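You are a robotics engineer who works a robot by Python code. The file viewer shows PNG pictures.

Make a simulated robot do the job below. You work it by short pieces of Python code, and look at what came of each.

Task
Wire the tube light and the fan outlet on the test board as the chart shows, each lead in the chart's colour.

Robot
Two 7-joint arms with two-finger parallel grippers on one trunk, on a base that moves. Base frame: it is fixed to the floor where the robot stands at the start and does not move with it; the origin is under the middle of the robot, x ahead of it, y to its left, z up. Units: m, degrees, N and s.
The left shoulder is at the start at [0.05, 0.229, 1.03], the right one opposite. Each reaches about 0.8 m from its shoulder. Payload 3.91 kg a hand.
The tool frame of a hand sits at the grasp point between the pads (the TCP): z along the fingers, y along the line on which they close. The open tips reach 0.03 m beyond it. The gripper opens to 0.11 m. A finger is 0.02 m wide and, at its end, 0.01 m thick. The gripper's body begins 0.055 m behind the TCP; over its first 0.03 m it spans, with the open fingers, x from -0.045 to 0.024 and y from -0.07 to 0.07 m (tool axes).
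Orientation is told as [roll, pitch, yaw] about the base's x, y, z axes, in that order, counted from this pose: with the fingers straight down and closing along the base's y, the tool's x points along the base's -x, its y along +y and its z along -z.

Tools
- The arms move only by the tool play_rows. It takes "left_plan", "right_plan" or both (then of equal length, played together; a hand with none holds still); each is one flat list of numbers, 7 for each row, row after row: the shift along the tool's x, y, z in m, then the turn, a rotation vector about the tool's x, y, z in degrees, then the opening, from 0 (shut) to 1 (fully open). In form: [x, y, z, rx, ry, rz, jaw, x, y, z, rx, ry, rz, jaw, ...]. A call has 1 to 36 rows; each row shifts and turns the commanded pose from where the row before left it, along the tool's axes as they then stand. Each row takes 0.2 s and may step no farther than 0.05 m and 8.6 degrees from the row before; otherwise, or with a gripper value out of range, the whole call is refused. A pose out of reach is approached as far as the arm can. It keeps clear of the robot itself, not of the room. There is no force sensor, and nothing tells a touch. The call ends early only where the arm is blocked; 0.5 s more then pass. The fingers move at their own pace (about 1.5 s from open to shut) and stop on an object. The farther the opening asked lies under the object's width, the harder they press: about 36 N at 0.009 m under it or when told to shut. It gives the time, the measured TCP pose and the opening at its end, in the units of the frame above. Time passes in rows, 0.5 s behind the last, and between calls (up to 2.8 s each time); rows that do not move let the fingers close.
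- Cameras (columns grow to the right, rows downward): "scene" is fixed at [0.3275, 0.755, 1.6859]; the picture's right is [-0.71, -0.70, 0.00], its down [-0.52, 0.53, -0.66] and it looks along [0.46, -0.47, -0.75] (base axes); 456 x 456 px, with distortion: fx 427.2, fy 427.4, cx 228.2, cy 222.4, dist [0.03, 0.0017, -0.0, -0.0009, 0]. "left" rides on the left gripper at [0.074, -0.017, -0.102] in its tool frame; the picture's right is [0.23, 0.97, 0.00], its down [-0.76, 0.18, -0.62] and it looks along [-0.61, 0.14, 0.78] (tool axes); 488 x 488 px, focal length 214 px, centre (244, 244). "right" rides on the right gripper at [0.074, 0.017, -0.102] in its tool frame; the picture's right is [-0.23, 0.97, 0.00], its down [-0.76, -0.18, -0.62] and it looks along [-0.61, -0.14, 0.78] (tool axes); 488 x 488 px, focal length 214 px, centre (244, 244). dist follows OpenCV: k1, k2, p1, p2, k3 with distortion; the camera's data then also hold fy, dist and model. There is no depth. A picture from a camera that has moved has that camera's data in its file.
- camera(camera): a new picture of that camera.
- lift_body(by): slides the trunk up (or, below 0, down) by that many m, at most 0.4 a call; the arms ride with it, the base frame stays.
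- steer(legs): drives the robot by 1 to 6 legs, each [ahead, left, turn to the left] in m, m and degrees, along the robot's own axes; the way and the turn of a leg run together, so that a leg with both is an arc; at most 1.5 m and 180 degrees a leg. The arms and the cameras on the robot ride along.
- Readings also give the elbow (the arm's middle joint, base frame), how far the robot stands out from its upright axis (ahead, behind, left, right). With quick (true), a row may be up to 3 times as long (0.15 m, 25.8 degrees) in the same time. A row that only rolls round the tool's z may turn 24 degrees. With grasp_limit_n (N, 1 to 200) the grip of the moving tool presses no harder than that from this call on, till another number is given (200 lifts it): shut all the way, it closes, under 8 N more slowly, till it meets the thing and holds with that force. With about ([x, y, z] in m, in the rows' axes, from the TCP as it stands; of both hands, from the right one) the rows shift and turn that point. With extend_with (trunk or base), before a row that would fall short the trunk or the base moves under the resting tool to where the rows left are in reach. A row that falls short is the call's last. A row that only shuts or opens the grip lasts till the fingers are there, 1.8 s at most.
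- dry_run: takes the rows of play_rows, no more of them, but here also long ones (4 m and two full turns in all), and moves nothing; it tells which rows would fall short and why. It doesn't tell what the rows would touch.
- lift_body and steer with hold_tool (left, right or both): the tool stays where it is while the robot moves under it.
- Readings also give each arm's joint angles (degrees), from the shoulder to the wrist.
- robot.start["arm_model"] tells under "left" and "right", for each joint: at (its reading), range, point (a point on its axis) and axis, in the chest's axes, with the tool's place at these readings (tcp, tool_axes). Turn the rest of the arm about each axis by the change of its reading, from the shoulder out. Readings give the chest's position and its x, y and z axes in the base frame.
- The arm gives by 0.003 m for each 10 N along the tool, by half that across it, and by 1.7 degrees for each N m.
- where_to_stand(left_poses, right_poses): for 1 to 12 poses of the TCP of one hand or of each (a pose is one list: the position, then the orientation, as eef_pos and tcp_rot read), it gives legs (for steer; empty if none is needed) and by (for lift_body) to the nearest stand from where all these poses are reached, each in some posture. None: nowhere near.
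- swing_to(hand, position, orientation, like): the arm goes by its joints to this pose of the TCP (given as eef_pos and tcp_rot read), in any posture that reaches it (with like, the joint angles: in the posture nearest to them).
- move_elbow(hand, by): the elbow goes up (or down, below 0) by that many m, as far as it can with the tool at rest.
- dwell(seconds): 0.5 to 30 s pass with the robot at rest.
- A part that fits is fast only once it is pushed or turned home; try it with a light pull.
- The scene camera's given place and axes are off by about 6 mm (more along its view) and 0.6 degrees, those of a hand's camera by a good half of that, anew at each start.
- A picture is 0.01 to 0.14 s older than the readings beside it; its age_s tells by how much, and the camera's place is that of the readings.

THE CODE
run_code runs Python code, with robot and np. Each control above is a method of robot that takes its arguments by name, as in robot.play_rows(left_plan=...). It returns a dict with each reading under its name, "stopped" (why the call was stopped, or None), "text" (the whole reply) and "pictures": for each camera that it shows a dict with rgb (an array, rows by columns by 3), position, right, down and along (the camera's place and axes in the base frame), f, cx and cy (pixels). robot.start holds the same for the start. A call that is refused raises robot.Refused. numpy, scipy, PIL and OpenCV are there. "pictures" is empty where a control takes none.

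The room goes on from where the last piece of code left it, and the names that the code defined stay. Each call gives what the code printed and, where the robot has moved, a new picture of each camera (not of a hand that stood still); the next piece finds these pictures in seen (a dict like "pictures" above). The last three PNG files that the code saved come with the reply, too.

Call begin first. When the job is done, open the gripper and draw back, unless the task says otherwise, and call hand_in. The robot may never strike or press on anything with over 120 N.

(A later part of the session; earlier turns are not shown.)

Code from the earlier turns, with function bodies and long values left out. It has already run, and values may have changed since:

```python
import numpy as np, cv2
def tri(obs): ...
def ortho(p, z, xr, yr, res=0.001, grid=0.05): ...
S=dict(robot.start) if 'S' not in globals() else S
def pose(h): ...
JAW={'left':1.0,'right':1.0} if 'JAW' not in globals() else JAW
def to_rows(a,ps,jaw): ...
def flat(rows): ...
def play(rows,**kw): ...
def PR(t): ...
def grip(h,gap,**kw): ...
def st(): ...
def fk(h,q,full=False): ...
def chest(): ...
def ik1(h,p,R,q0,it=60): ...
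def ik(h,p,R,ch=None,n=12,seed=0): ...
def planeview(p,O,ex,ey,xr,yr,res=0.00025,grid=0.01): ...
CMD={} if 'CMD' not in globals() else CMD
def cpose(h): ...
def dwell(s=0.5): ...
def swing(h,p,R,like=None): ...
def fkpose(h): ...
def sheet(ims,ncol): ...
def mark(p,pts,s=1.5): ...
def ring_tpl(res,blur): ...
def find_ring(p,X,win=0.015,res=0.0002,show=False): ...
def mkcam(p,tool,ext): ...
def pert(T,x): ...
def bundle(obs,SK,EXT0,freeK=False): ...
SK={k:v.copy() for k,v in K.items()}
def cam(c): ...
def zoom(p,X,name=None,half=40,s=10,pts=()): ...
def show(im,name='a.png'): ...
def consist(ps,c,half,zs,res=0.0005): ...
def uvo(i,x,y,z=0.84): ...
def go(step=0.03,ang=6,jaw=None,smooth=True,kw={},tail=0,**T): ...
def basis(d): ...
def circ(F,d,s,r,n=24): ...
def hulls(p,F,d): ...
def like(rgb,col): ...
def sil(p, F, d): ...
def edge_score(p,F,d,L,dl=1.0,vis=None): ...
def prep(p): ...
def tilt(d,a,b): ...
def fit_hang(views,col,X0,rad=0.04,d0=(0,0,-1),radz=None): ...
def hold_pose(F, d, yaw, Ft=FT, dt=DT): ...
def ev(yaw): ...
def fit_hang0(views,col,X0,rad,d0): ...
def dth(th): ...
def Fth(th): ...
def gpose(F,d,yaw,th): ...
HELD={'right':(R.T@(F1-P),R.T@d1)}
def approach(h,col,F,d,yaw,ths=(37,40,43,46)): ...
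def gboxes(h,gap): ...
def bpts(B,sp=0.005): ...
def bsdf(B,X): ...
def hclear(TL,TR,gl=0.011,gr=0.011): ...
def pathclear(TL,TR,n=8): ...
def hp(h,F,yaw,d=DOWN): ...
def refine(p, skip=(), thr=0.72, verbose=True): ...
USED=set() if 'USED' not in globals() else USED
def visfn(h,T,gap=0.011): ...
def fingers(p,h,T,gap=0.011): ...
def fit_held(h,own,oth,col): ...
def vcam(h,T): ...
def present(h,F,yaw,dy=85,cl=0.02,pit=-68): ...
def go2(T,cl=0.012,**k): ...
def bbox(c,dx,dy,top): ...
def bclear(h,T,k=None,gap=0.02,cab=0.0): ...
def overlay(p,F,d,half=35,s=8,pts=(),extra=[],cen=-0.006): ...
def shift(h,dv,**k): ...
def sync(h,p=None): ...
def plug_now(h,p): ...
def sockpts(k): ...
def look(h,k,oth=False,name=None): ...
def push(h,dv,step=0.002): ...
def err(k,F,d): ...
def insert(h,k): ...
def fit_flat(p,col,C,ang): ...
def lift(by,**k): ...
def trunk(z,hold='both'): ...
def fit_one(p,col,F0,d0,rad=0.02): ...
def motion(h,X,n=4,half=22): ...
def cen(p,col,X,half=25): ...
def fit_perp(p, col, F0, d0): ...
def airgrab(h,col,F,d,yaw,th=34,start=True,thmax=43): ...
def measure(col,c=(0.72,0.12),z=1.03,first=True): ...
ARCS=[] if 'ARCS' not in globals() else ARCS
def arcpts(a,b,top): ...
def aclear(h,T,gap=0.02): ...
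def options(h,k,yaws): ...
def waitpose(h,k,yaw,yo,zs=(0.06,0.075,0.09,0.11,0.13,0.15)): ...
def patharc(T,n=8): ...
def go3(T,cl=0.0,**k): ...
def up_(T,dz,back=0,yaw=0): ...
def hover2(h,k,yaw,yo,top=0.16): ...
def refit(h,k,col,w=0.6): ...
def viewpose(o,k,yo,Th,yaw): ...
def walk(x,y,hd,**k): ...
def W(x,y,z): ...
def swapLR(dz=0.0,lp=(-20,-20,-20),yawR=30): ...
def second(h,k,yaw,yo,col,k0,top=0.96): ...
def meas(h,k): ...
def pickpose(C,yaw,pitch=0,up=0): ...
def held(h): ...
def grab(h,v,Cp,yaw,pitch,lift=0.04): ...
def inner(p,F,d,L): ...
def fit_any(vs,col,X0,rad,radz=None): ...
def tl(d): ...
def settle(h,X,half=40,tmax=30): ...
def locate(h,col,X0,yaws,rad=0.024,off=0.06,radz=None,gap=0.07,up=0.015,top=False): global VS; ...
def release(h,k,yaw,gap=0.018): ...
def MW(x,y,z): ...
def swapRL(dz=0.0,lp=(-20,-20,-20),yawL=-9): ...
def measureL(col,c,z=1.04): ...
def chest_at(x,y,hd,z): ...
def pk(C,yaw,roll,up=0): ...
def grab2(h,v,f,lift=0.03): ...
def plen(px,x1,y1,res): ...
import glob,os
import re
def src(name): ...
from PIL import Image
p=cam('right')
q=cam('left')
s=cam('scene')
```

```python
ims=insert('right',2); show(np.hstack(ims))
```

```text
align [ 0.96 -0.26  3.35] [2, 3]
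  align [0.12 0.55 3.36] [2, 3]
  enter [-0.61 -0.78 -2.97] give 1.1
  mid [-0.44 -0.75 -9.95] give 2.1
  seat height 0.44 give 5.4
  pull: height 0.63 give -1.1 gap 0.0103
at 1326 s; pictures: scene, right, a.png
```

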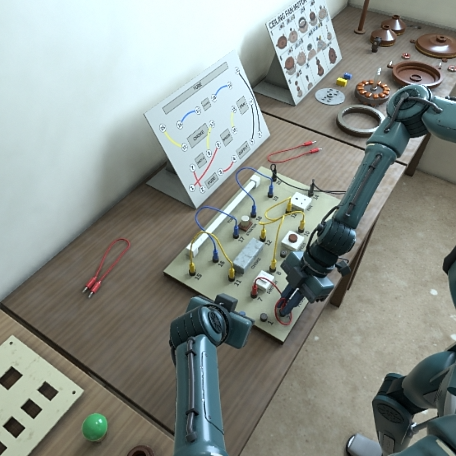

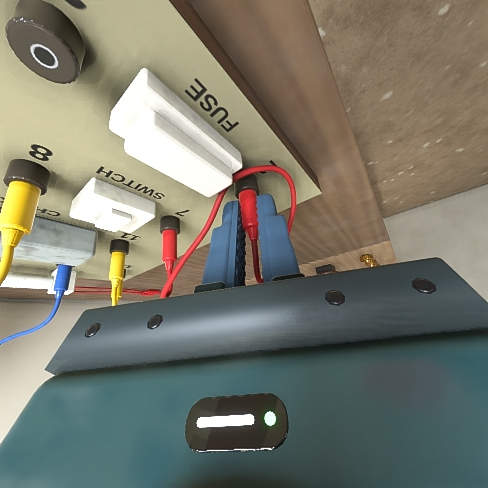

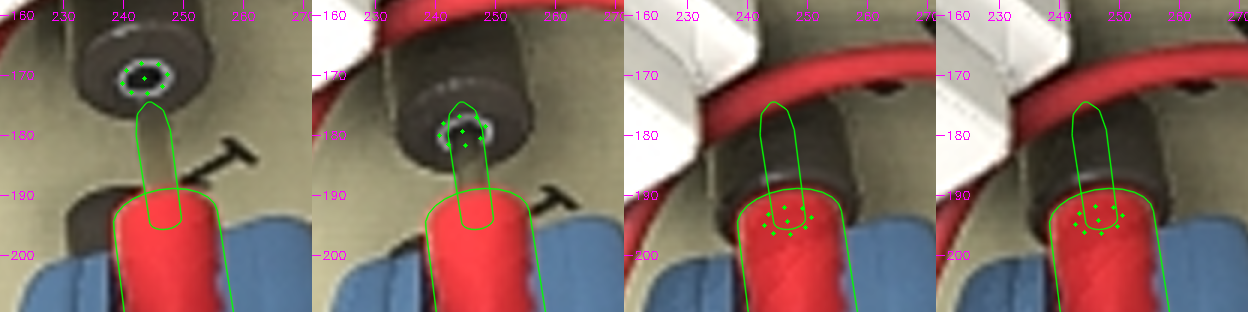

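```python
p,F,d,dz0=meas('right',2); print((F-SK[2])*1000,dz0)
push('right',[0,0,-0.0065]); p,F,d,dz=meas('right',2); print((F-SK[2])*1000,(dz-dz0)*1000)
push('right',[0,0,0.0065]); p,F,d,dz=meas('right',2); print((F-SK[2])*1000,(dz-dz0)*1000)
q=cam('left')
show(np.hstack([overlay(p,F,d,26,10,pts=sockpts(2),cen=0.008),zoom(q,SK[2],None,26,10)]))
```

```text
[-0.5853 -0.65    0.5502] 0.0009470812666226847
[-0.6556 -0.6711  0.4949] 6.404918849899133
[-0.4384 -0.5902  0.4224] -0.12398933883051022
at 1329 s; pictures: scene, a.png
```

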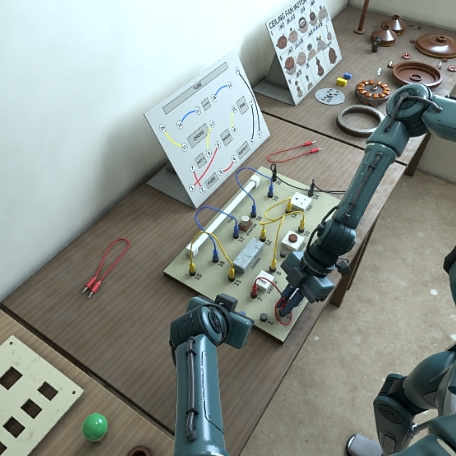

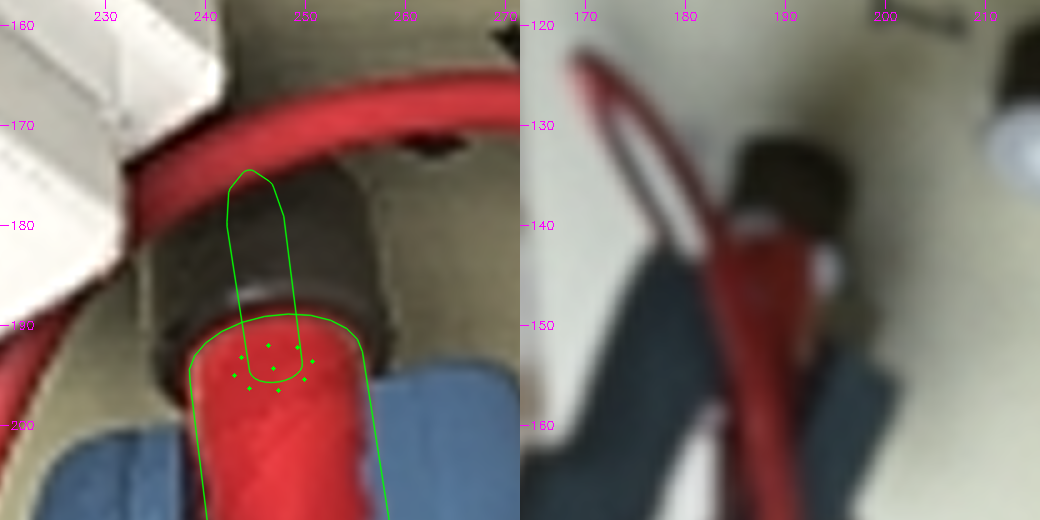

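```python
release('right',2,75,gap=0.017); ARCS.append((2,7,0.92))
dwell(0.5); p=cam('right'); q=cam('left'); s=cam('scene')
show(np.hstack([zoom(p,SK[2]+[0,0,0.02],None,70,5),zoom(q,SK[2]+[0,0,0.03],None,70,5),zoom(s,SK[2]+[0,0,0.03],None,35,10)]),'b.png')
for n in ['measure','measureL','airgrab','locate','swapLR','swapRL','grab','grab2','pk','pickpose','fit_flat']:
    print(src(n))
```

```text
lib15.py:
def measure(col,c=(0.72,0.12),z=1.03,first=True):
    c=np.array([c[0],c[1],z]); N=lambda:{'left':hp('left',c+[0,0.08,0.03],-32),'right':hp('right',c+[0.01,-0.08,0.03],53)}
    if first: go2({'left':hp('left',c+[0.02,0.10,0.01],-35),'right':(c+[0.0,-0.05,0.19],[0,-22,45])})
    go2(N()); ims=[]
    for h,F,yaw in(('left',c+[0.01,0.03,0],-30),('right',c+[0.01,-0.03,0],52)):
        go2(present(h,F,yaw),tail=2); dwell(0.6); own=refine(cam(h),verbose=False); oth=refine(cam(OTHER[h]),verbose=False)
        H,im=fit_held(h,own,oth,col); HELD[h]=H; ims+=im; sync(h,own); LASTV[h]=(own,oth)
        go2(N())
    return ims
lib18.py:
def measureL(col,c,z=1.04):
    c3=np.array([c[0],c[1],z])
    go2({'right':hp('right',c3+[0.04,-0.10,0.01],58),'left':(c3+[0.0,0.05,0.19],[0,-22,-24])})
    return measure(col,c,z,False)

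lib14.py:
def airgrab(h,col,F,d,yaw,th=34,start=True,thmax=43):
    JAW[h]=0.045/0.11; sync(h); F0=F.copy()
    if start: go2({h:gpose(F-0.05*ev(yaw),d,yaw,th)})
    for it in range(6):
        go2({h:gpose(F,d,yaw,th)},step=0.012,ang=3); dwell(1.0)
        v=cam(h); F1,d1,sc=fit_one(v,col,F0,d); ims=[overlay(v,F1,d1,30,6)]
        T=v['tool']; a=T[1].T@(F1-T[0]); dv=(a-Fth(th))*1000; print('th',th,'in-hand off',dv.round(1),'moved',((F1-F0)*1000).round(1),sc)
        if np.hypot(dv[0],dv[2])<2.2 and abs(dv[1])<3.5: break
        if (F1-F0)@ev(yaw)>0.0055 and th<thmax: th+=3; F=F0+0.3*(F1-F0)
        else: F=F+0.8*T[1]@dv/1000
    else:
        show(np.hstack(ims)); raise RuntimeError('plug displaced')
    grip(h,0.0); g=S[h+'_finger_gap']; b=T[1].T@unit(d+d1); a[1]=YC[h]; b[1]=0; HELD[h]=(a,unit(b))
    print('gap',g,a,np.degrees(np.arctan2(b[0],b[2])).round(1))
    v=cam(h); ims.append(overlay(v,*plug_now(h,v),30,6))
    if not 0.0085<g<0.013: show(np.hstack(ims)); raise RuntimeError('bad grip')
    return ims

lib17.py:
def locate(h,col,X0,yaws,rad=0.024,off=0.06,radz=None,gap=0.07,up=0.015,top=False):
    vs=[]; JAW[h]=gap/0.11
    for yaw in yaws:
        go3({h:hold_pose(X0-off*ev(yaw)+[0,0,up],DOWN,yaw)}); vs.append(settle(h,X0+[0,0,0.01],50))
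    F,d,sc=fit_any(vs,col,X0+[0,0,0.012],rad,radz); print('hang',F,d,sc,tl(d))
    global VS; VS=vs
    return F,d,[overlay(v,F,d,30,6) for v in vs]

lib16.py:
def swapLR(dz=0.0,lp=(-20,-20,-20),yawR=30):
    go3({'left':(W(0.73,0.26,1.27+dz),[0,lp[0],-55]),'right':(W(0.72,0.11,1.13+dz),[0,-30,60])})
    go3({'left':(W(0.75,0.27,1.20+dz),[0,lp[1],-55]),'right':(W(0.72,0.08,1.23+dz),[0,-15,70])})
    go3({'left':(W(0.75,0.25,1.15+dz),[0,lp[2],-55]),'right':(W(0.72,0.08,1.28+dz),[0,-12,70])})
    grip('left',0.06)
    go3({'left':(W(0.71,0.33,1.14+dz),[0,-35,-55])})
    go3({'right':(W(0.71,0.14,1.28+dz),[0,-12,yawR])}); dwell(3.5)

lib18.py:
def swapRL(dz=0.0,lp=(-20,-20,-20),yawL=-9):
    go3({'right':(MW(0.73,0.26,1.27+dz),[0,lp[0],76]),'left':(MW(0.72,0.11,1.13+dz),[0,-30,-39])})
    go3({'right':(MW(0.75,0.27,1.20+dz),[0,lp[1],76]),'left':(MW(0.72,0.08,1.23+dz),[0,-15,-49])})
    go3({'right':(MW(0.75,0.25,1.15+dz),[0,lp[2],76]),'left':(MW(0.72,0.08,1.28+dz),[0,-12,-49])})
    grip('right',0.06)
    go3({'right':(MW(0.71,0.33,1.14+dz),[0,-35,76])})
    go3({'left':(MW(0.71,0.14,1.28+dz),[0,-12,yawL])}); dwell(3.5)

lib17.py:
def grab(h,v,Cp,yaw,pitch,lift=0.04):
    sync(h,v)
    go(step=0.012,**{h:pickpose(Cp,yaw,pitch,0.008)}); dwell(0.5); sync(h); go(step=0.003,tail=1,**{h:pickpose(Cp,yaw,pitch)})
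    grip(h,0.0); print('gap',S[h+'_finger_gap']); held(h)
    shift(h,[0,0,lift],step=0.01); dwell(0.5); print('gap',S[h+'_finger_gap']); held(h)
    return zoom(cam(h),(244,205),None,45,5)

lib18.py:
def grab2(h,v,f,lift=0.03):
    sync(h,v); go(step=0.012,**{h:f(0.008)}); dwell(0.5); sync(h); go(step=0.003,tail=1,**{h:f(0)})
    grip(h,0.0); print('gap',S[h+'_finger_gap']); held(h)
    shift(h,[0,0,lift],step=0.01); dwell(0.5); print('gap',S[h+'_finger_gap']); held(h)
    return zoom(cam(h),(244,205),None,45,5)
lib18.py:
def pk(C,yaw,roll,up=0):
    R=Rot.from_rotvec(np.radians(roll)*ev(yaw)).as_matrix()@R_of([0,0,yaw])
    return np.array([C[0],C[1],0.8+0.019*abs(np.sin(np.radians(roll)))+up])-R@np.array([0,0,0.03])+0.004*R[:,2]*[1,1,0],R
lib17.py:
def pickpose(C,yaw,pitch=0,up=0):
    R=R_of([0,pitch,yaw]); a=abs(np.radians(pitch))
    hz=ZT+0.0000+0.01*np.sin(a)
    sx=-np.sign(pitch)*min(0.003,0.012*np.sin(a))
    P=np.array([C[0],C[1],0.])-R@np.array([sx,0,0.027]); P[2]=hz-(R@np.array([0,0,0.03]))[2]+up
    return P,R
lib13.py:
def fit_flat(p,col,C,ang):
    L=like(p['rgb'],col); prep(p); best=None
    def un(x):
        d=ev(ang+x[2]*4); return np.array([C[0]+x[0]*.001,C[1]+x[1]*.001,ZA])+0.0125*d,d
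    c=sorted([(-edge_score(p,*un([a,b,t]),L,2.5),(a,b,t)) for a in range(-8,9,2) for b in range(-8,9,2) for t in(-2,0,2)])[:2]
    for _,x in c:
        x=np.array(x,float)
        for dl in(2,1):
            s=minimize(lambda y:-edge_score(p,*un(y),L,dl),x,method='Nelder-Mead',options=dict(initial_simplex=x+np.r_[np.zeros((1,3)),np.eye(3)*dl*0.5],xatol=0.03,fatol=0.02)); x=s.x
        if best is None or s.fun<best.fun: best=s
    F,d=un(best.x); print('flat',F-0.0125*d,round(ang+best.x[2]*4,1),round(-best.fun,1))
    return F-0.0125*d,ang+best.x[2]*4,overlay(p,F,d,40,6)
at 1333 s; pictures: scene, right
```

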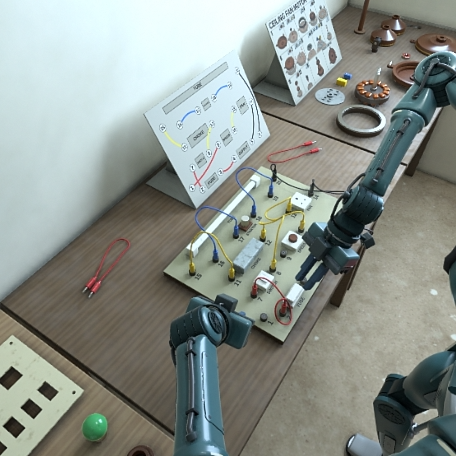

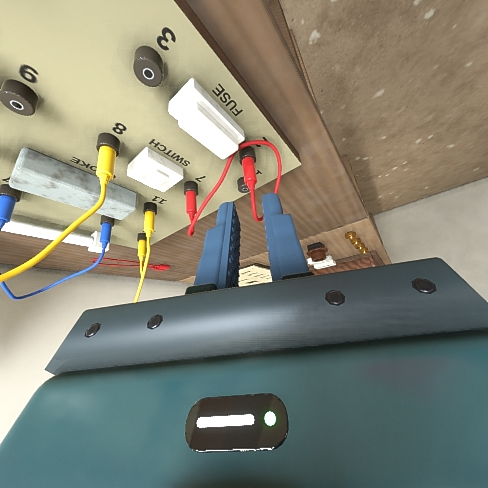

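View /workdir/runs/start0/b.png

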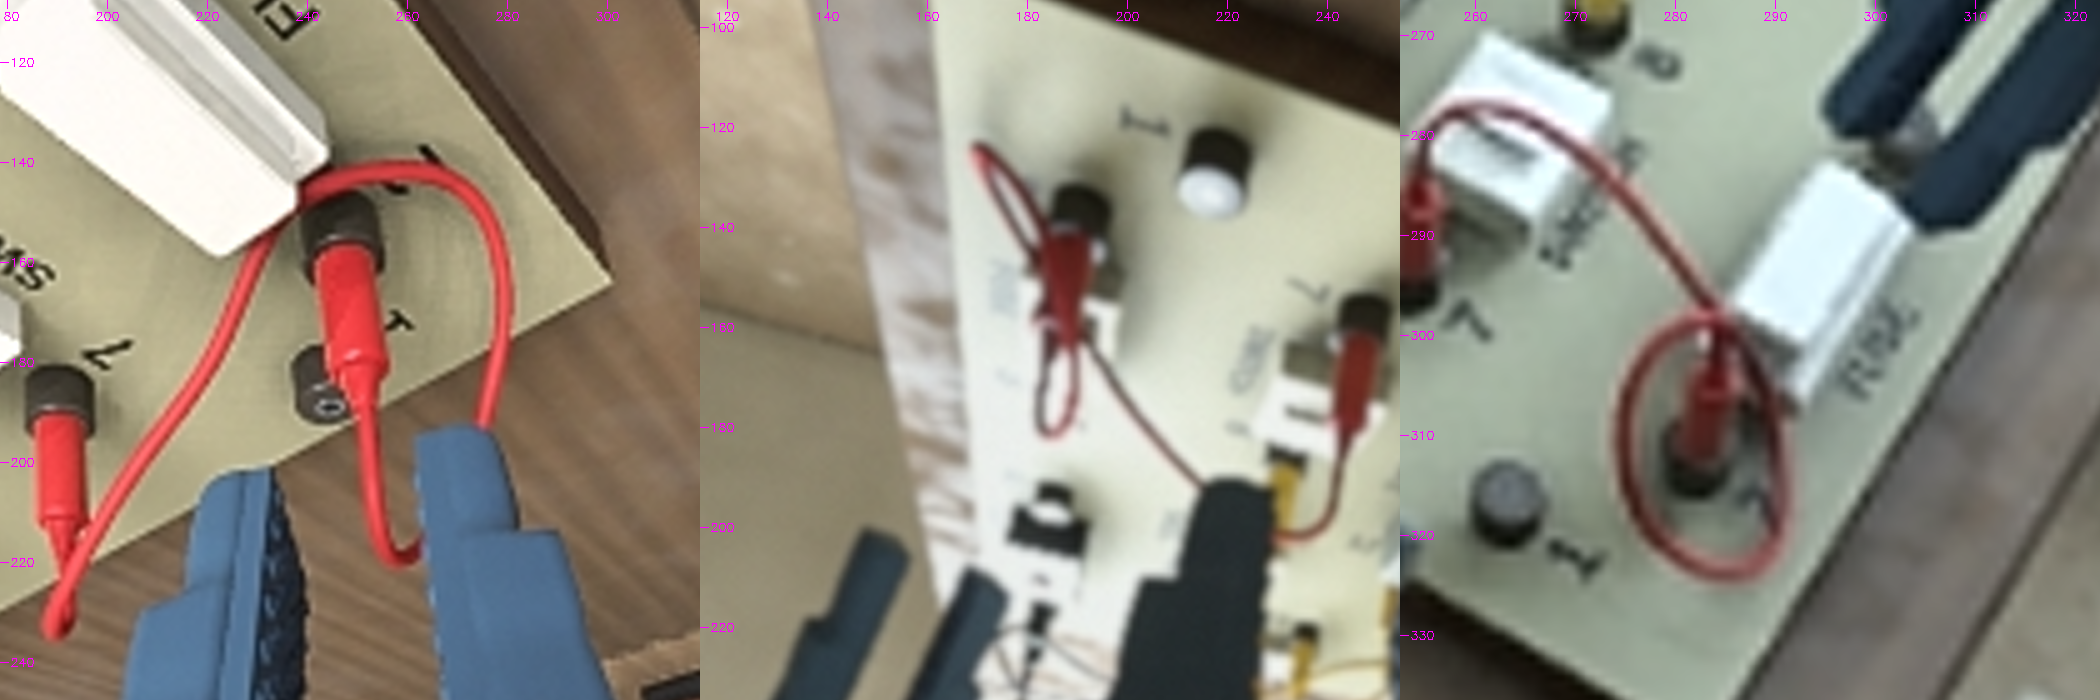

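```python
print(src('W'))
shift('right',[0,0,0.10],step=0.025)
go3({'left':(W(0.68,0.30,1.12),[0,-30,-40]),'right':(W(0.70,-0.05,1.12),[0,-15,60])})
walk(0.26,0.0,10.5)
walk(0.32,-0.06,10.5)
st()
```

```text
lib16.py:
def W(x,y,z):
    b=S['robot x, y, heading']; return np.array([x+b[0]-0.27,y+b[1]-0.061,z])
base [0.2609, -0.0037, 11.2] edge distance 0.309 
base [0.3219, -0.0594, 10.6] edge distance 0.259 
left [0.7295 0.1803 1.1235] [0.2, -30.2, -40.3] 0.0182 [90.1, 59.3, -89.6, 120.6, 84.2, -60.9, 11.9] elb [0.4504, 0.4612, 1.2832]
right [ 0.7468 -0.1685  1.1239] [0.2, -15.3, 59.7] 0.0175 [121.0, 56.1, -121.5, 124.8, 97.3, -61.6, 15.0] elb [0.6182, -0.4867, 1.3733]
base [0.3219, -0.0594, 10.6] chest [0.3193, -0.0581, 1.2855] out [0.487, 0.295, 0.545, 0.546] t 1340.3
at 1340 s; pictures: scene, right, left
```

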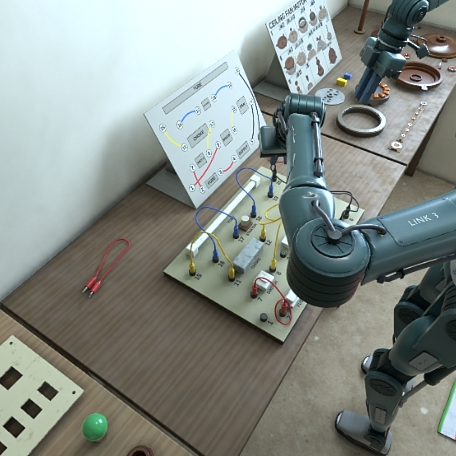

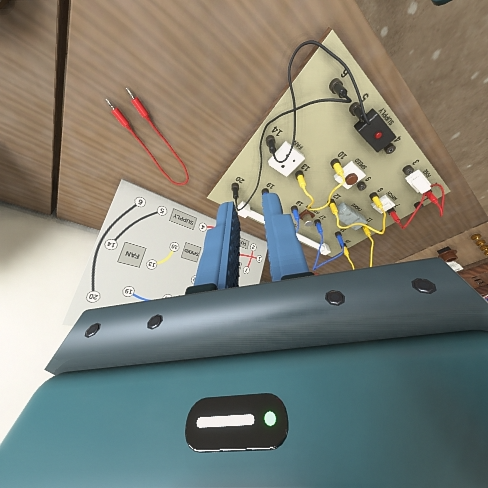

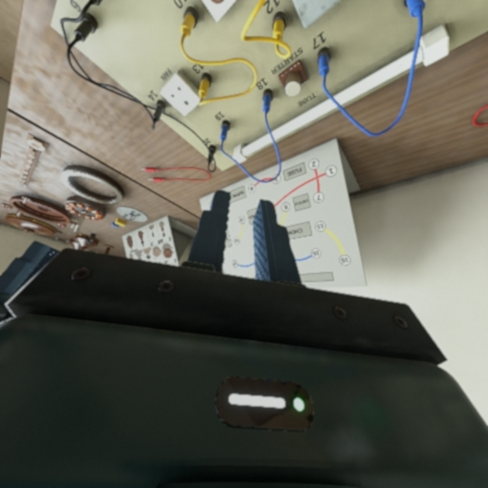

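```python
v=cam('right'); show(ortho(v,0.805,(0.70,1.08),(-0.38,0.0),0.0005))
print(src('ik'))
trunk(1.13)
st()
for yaw in (70,-110):
  for pitch in (0,-10):
    for Cp in ((0.895,-0.236,0.805),(0.933,-0.251,0.805)):
        s=ik('right',*pickpose(Cp,yaw,pitch),n=1); print(yaw,pitch,Cp,s[0][:2] if s else None)
```

```text
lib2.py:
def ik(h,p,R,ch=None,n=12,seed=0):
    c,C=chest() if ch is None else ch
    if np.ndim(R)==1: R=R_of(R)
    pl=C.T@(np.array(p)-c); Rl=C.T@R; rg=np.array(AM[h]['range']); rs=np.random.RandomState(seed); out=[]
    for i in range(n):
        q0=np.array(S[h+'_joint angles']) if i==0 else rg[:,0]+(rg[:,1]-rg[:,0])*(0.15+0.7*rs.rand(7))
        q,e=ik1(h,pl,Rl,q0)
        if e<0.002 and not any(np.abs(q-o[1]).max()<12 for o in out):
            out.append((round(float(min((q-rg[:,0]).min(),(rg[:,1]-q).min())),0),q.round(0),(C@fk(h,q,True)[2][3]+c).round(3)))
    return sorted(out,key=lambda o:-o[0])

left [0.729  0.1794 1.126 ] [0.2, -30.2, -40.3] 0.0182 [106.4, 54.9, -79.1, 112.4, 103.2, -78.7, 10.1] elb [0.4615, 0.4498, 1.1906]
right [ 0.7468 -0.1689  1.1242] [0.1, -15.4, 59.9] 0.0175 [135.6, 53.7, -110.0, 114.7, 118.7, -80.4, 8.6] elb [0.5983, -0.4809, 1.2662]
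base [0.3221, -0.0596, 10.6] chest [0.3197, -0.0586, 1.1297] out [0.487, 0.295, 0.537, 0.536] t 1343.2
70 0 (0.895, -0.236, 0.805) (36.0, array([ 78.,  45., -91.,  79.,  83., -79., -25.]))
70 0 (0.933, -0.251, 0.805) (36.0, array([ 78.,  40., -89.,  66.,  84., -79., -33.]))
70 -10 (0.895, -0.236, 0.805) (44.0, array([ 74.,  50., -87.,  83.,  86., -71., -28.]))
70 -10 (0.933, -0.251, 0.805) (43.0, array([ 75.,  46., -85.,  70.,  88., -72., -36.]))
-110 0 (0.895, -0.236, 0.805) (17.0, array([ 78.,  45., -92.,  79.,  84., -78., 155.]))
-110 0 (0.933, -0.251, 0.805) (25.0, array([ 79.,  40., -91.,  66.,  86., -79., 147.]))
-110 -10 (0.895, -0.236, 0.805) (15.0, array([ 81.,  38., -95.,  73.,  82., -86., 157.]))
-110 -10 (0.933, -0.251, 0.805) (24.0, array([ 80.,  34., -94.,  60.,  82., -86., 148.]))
at 1343 s; pictures: scene, a.png
```

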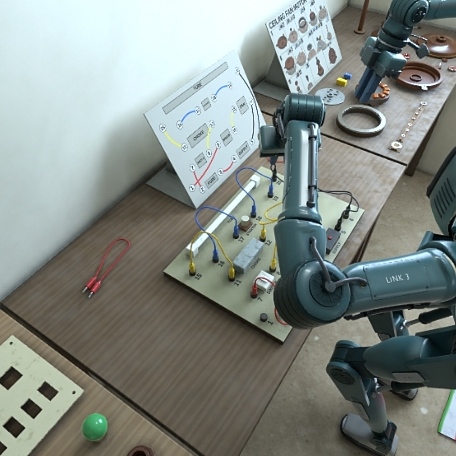

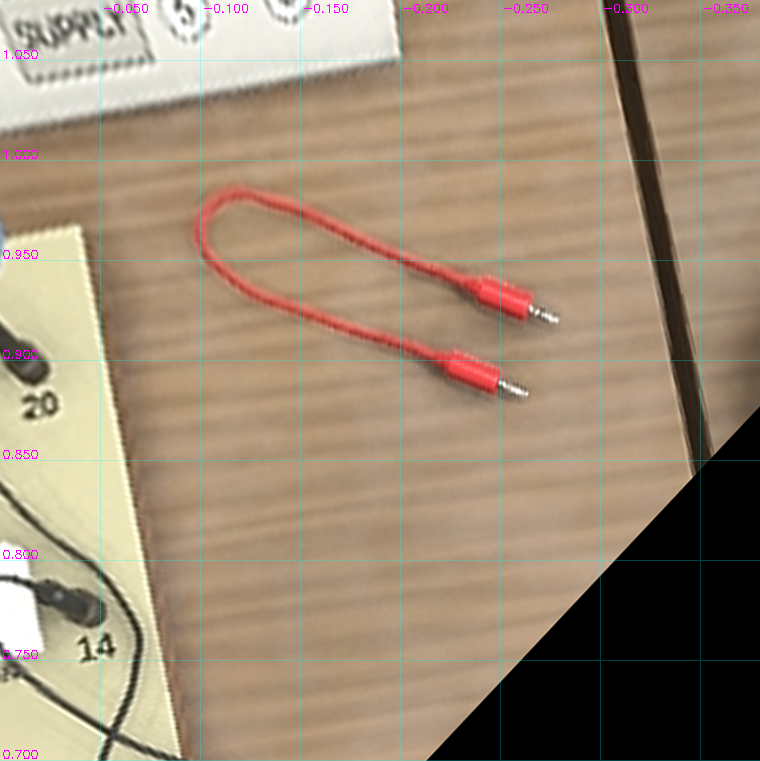

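```python
Cp=np.array([0.895,-0.236,0.805]); ang=-110
JAW['right']=0.026/0.11
go3({'right':pickpose(Cp,70,0,0.16)})
go3({'right':pickpose(Cp,70,0,0.045)},step=0.02); dwell(0.5)
v=cam('right'); Cp,ang,im=fit_flat(v,'red',Cp,ang); show(im)
```

```text
flat [ 0.8939 -0.2369  0.8058] -111.3 29.5
at 1347 s; pictures: scene, right, a.png
```

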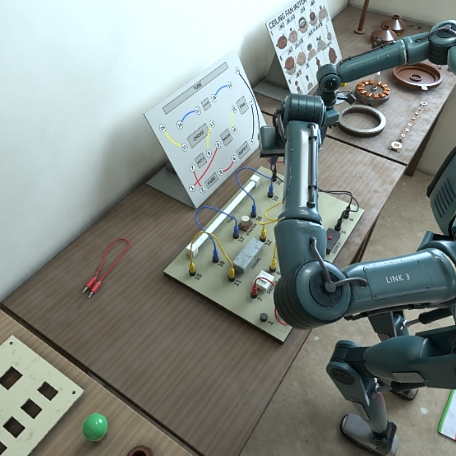

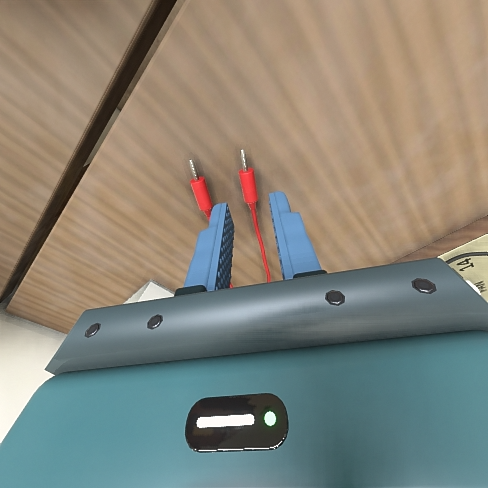

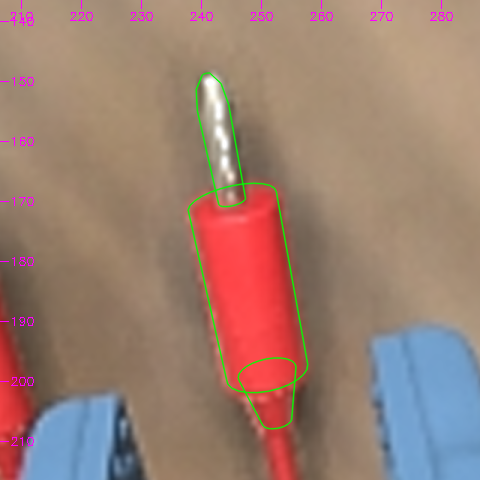

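```python
im=grab('right',v,Cp,ang+180,0); show(im)
```

```text
gap 0.0106
gap 0.0106
at 1353 s; pictures: scene, right, a.png
```

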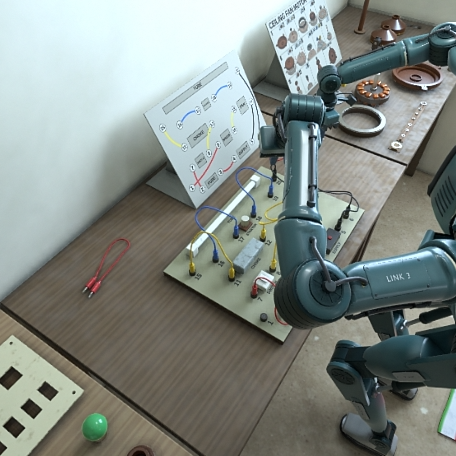

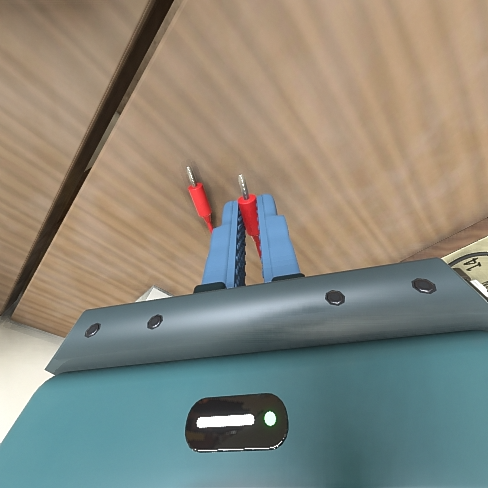

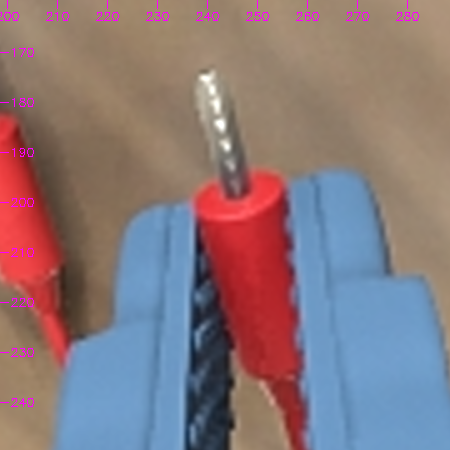

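```python
P0,R0=cpose('right')
go3({'right':(np.array([0.89,-0.22,1.00]),[0,-10,70])},step=0.025); held('right')
go3({'right':(np.array([0.86,-0.21,1.15]),[0,-22,72])},step=0.025); held('right')
trunk(1.275)
go3({'right':(np.array([0.82,-0.19,1.39]),[0,-22,76])},step=0.025); held('right')
st()
```

```text
off right [-0.0002 -0.0011 -0.0014] 68.8 : [[0.9826, 0.1856, -0.0001], [-0.1856, 0.9826, 0.0], [0.0001, 0.0, 1.0]]
Traceback (most recent call last):
  File "code134", line 2, in <module>
    go3({'right':(np.array([0.89,-0.22,1.00]),[0,-10,70])},step=0.025); held('right')
    ~~~^^^^^^^^^^^^^^^^^^^^^^^^^^^^^^^^^^^^^^^^^^^^^^^^^^^^^^^^^^^^^^^
RuntimeError: move fell short
at 1356 s; pictures: scene, right
```

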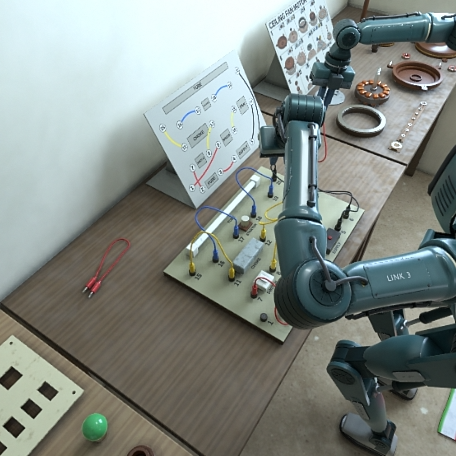

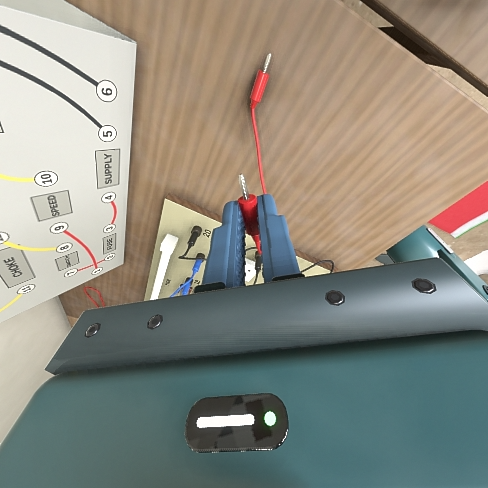

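```python
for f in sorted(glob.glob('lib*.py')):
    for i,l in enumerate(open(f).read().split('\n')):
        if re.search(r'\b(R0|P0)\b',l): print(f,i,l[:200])
print()
# top-level constants in libs
for f in sorted(glob.glob('lib*.py')):
    for l in open(f).read().split('\n'):
        if l and not l[0].isspace() and not l.startswith(('def ','import','from','#')): print(f,l[:160])
print(S['right_tcp_rot'] if 'right_tcp_rot' in S else list(S))
```

```text
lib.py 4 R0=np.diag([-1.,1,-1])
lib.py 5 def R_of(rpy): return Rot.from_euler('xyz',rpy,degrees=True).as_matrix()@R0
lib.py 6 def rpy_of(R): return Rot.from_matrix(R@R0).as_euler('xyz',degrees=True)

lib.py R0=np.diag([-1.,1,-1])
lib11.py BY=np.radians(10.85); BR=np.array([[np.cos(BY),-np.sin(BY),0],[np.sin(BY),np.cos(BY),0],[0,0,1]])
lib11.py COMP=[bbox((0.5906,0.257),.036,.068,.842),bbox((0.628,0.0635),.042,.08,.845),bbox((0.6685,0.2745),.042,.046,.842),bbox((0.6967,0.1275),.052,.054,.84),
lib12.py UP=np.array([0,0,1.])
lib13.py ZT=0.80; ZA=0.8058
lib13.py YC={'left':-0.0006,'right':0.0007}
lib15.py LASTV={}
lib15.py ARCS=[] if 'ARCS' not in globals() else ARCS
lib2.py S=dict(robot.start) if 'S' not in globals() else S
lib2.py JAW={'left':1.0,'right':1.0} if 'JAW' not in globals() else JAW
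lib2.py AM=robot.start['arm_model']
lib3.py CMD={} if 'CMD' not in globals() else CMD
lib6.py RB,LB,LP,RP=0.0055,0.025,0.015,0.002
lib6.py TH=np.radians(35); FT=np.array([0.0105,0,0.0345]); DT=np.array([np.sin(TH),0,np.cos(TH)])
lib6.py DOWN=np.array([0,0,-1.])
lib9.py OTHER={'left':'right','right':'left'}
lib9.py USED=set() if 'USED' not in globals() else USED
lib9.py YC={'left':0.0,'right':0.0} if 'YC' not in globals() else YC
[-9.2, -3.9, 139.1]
at 1356 s; pictures: none, as the robot has not moved
```

```python
R0=np.diag([-1.,1,-1]); CMD.pop('right',None); dwell(0.5); st()
go3({'right':(np.array([0.89,-0.22,1.03]),[0,-10,70])},step=0.025); held('right')
go3({'right':(np.array([0.86,-0.21,1.15]),[0,-22,72])},step=0.025); held('right')
trunk(1.275)
go3({'right':(np.array([0.82,-0.19,1.39]),[0,-22,76])},step=0.025); held('right')
st()
```

```text
left [0.7291 0.1807 1.123 ] [0.2, -30.2, -40.3] 0.0182 [105.6, 55.3, -79.6, 113.1, 102.5, -77.9, 10.2] elb [0.4644, 0.4459, 1.1916]
right [ 0.8896 -0.2209  0.9986] [-9.4, -3.8, 138.9] 0.0106 [109.4, 49.1, -109.6, 86.9, 107.1, -77.0, -93.3] elb [0.6537, -0.4549, 1.2016]
base [0.3221, -0.0596, 10.6] chest [0.3192, -0.0585, 1.1364] out [0.584, 0.295, 0.538, 0.52] t 1359.2
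left [0.7288 0.18   1.123 ] [0.2, -30.2, -40.3] 0.0182 [90.4, 59.3, -87.9, 120.5, 85.5, -62.5, 11.7] elb [0.4538, 0.4584, 1.2766]
right [ 0.8197 -0.1908  1.3915] [0.1, -21.9, 76.0] 0.0106 [133.5, 46.4, -100.0, 81.4, 127.2, -95.8, -24.0] elb [0.6125, -0.4506, 1.429]
base [0.3221, -0.0596, 10.6] chest [0.3198, -0.0593, 1.276] out [0.518, 0.295, 0.546, 0.506] t 1369.4
at 1369 s; pictures: scene, right
```

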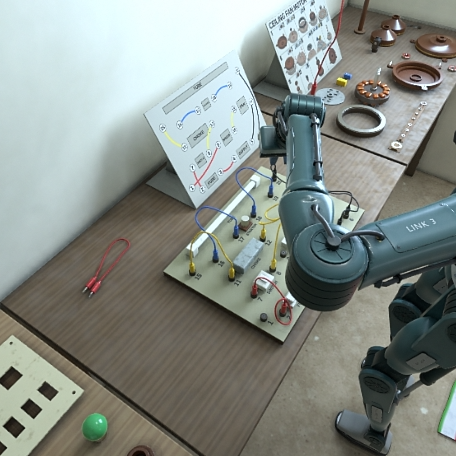

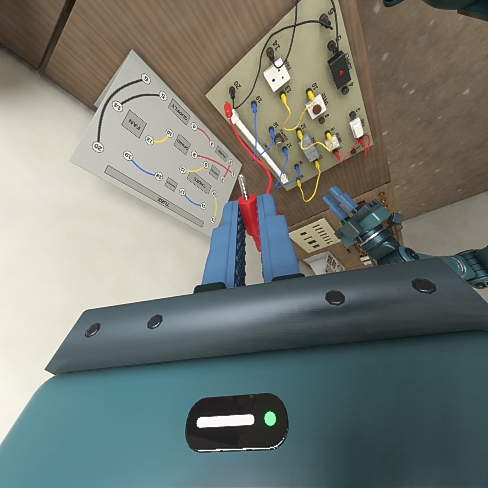

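```python
walk(0.20,0.19,10.5); held('right')
go3({'right':(MW(0.72,0.24,1.39),[0,-22,76]),'left':(W(0.66,0.30,1.12),[0,-30,-50])},step=0.02); held('right'); dwell(3)
st(); print(MW(0.72,0.24,1.39))
s=cam('scene'); q=cam('left')
show(np.hstack([cv2.resize(s['rgb'],(800,800),interpolation=cv2.INTER_CUBIC),cv2.resize(q['rgb'],(800,800),interpolation=cv2.INTER_CUBIC)]))
```

```text
base [0.1954, 0.1897, 10.8] edge distance 0.337 
left [0.5849 0.4281 1.1216] [0.1, -30.0, -50.0] 0.0182 [89.1, 61.9, -87.0, 122.1, 91.0, -62.0, -0.6] elb [0.315, 0.7156, 1.2746]
right [0.6781 0.1836 1.3904] [0.1, -22.0, 76.1] 0.0106 [132.0, 30.9, -98.8, 79.8, 128.8, -87.5, -12.8] elb [0.5191, -0.126, 1.458]
base [0.1953, 0.19, 10.8] chest [0.1955, 0.1904, 1.2757] out [0.525, 0.295, 0.554, 0.438] t 1380.1
[0.6796 0.1842 1.39  ]
at 1380 s; pictures: scene, right, left, a.png
```

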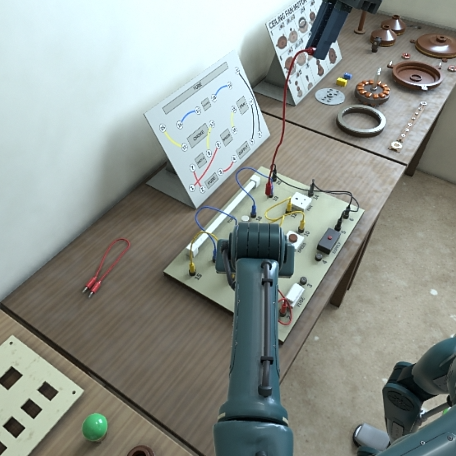

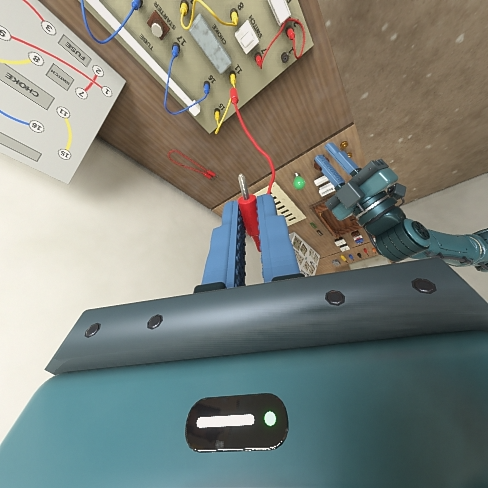

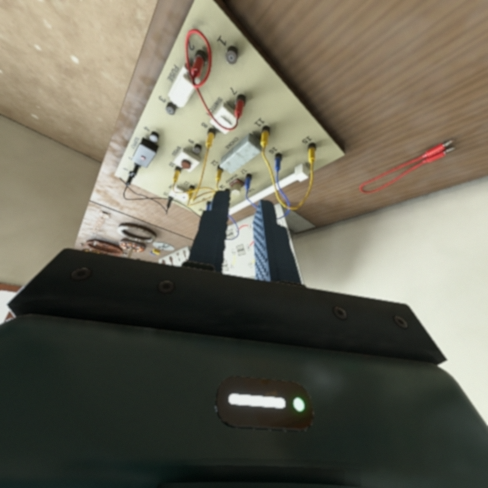

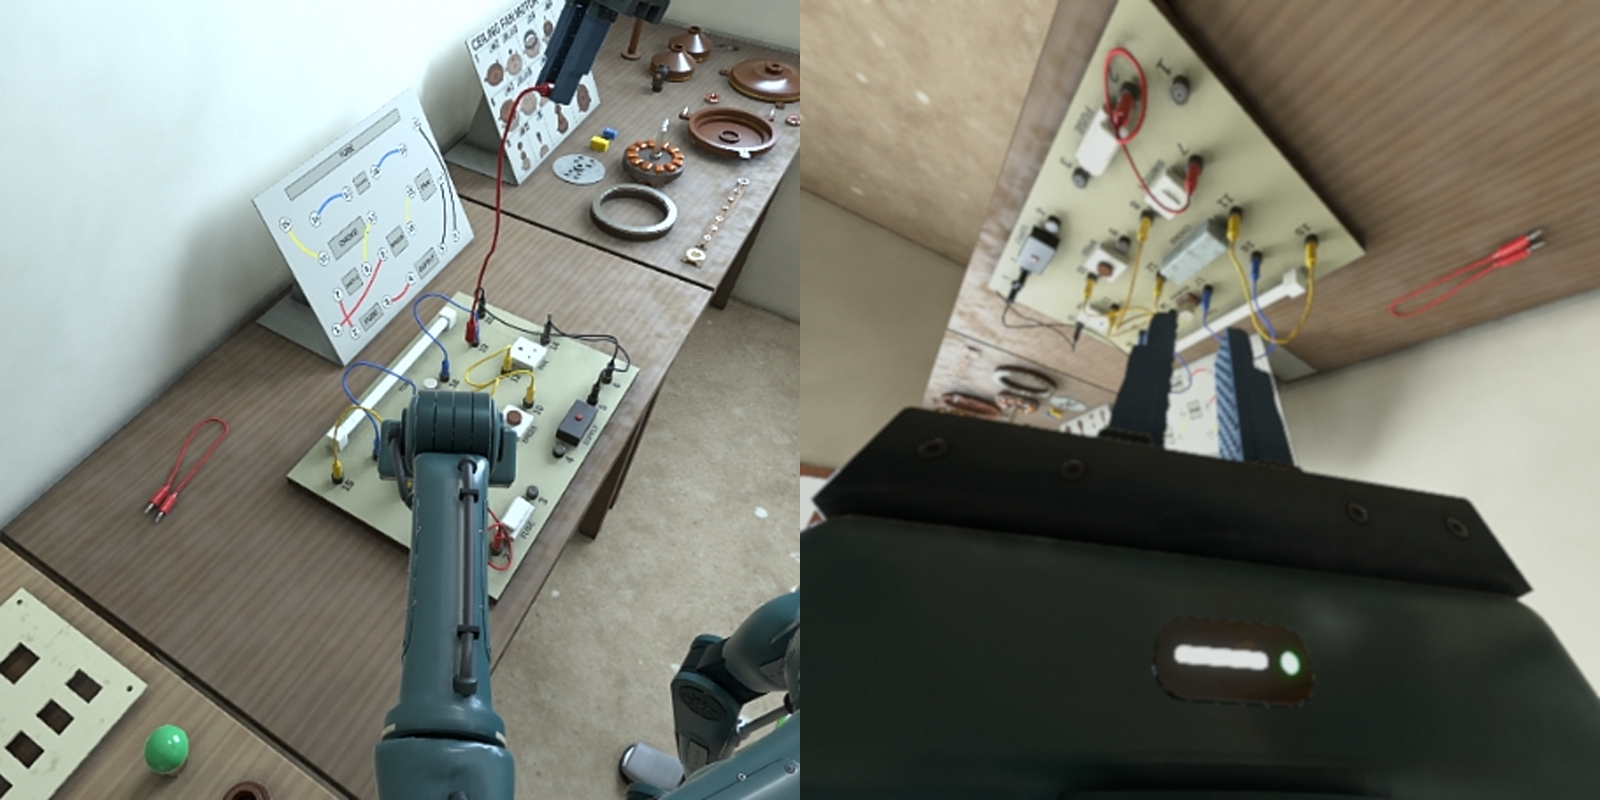

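```python
print(src('tri'))
v=cam('right'); s=cam('scene')
show(np.hstack([zoom(v,(234,96),None,25,10),zoom(s,(269,190),None,25,10)]))
```

```text
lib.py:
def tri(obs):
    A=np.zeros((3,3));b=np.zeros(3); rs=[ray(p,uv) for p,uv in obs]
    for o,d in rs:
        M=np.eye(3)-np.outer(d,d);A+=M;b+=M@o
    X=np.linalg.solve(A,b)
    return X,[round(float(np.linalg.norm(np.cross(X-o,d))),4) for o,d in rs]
at 1380 s; pictures: a.png
```

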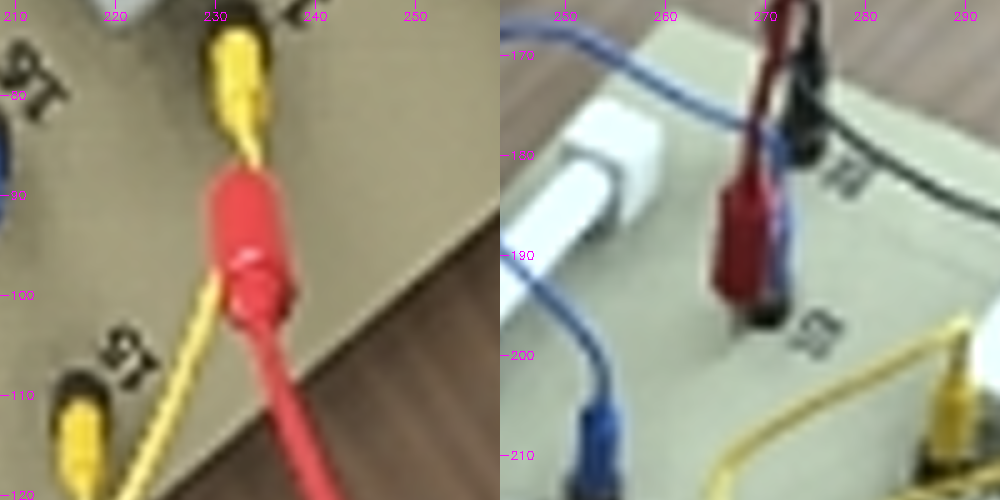

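```python
X0,res=tri([(v,(233,90)),(s,(267.5,193.5))]); print(X0,res)
F,d,ims=locate('left','red',X0,(-74,-29),0.03,0.10,gap=0.11,up=0.03)
F,d,ims2=locate('left','red',F,(-80,-15),0.012,0.045,gap=0.07,up=0.015)
show(np.hstack(ims+ims2))
```

```text
[0.7059 0.2502 1.0685] [0.0021, 0.0021]
  still after 1.9 s (5)
  still after 1.8 s (2)
hang [0.7031 0.2521 1.0781] [ 0.0335 -0.0316 -0.9989] (0.66, 37.2) tilt 3 toward -43
  still after 1.8 s (9)
  still after 1.8 s (5)
hang [0.7031 0.2516 1.0788] [-0.0063 -0.0081 -0.9999] (0.67, 37.1) tilt 1 toward -128
at 1396 s; pictures: scene, left, a.png
```

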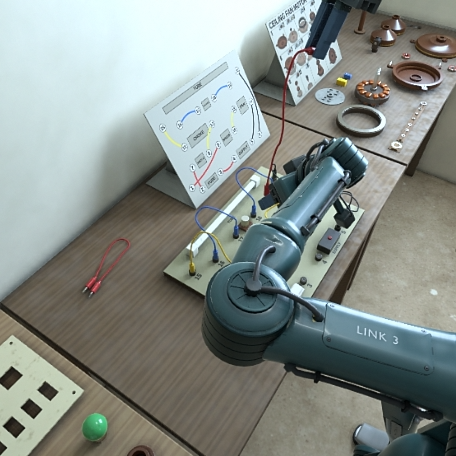

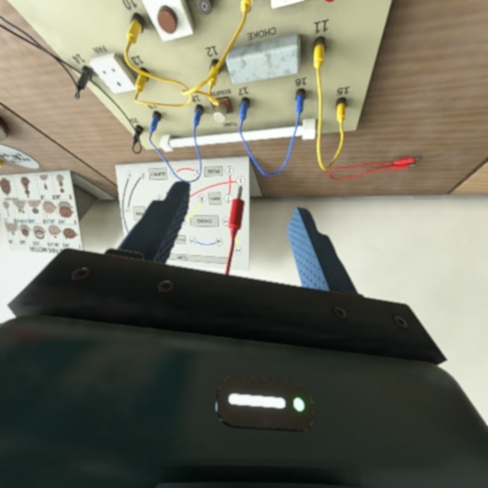

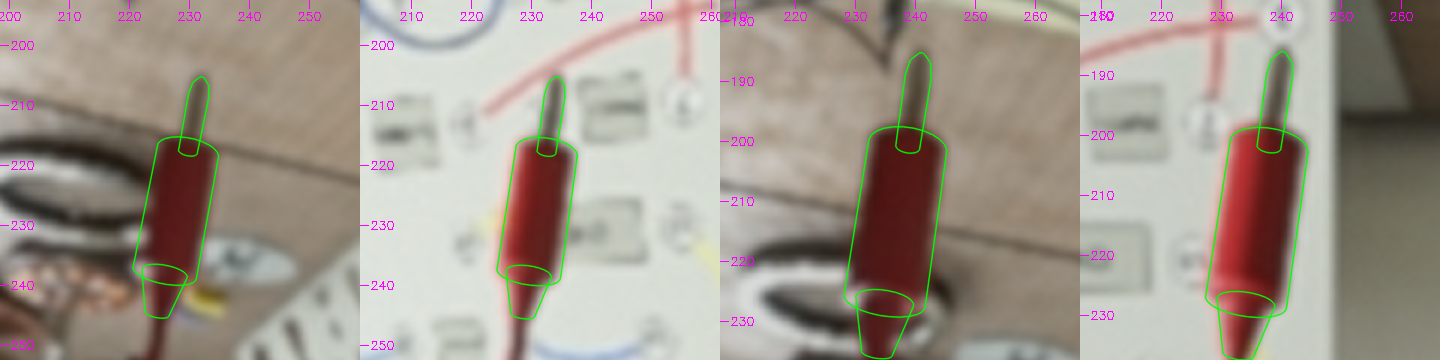

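```python
ims=airgrab('left','red',F,d,-40,35); show(np.hstack(ims)); print(HELD)
```

```text
th 35 in-hand off [-2.8  1.  -1.1] moved [ 1.7 -0.9  3.1] elev 31 29.6
th 38 in-hand off [-0.9  2.  -0.1] moved [1.1 0.8 0.8] elev 28 31.2
gap 0.0105 [ 0.0099 -0.0006  0.0342] 37.8
{'left': (array([ 0.0099, -0.0006,  0.0342]), array([0.6125, 0.    , 0.7904]))}
at 1403 s; pictures: scene, left, a.png
```

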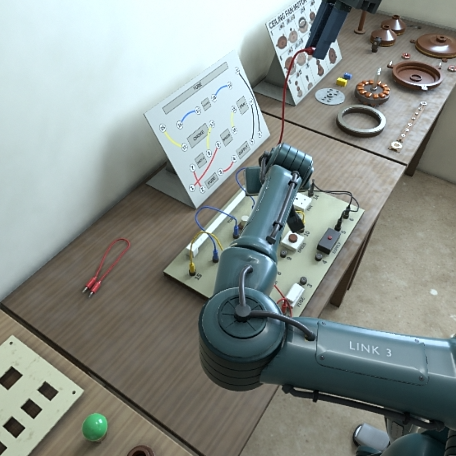

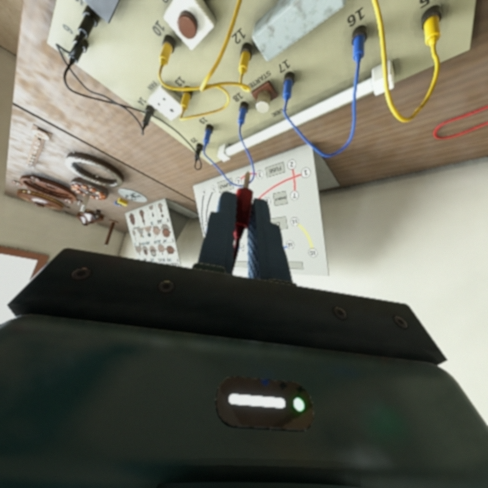

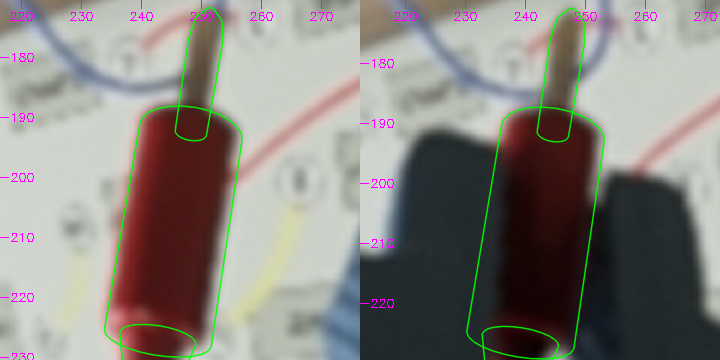

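```python
swapRL(0.065,(-20,-20,-20),-19); held('left')
st()
s=cam('scene'); q=cam('left'); v=cam('right')
show(np.hstack([cv2.resize(x['rgb'],(650,650),interpolation=cv2.INTER_CUBIC) for x in (s,q,v)]))
```

```text
left [0.636  0.2724 1.3461] [0.0, -11.6, -19.0] 0.0106 [122.4, 13.8, -86.0, 80.1, 112.1, -97.0, 40.2] elb [0.4427, 0.5252, 1.4429]
right [0.7021 0.0959 1.2062] [0.1, -34.9, 76.1] 0.06 [113.9, 59.7, -104.1, 106.4, 116.0, -60.4, -22.6] elb [0.4945, -0.2448, 1.3387]
base [0.1953, 0.19, 10.8] chest [0.1959, 0.1899, 1.2754] out [0.526, 0.295, 0.345, 0.554] t 1414.5
at 1415 s; pictures: scene, right, left, a.png
```

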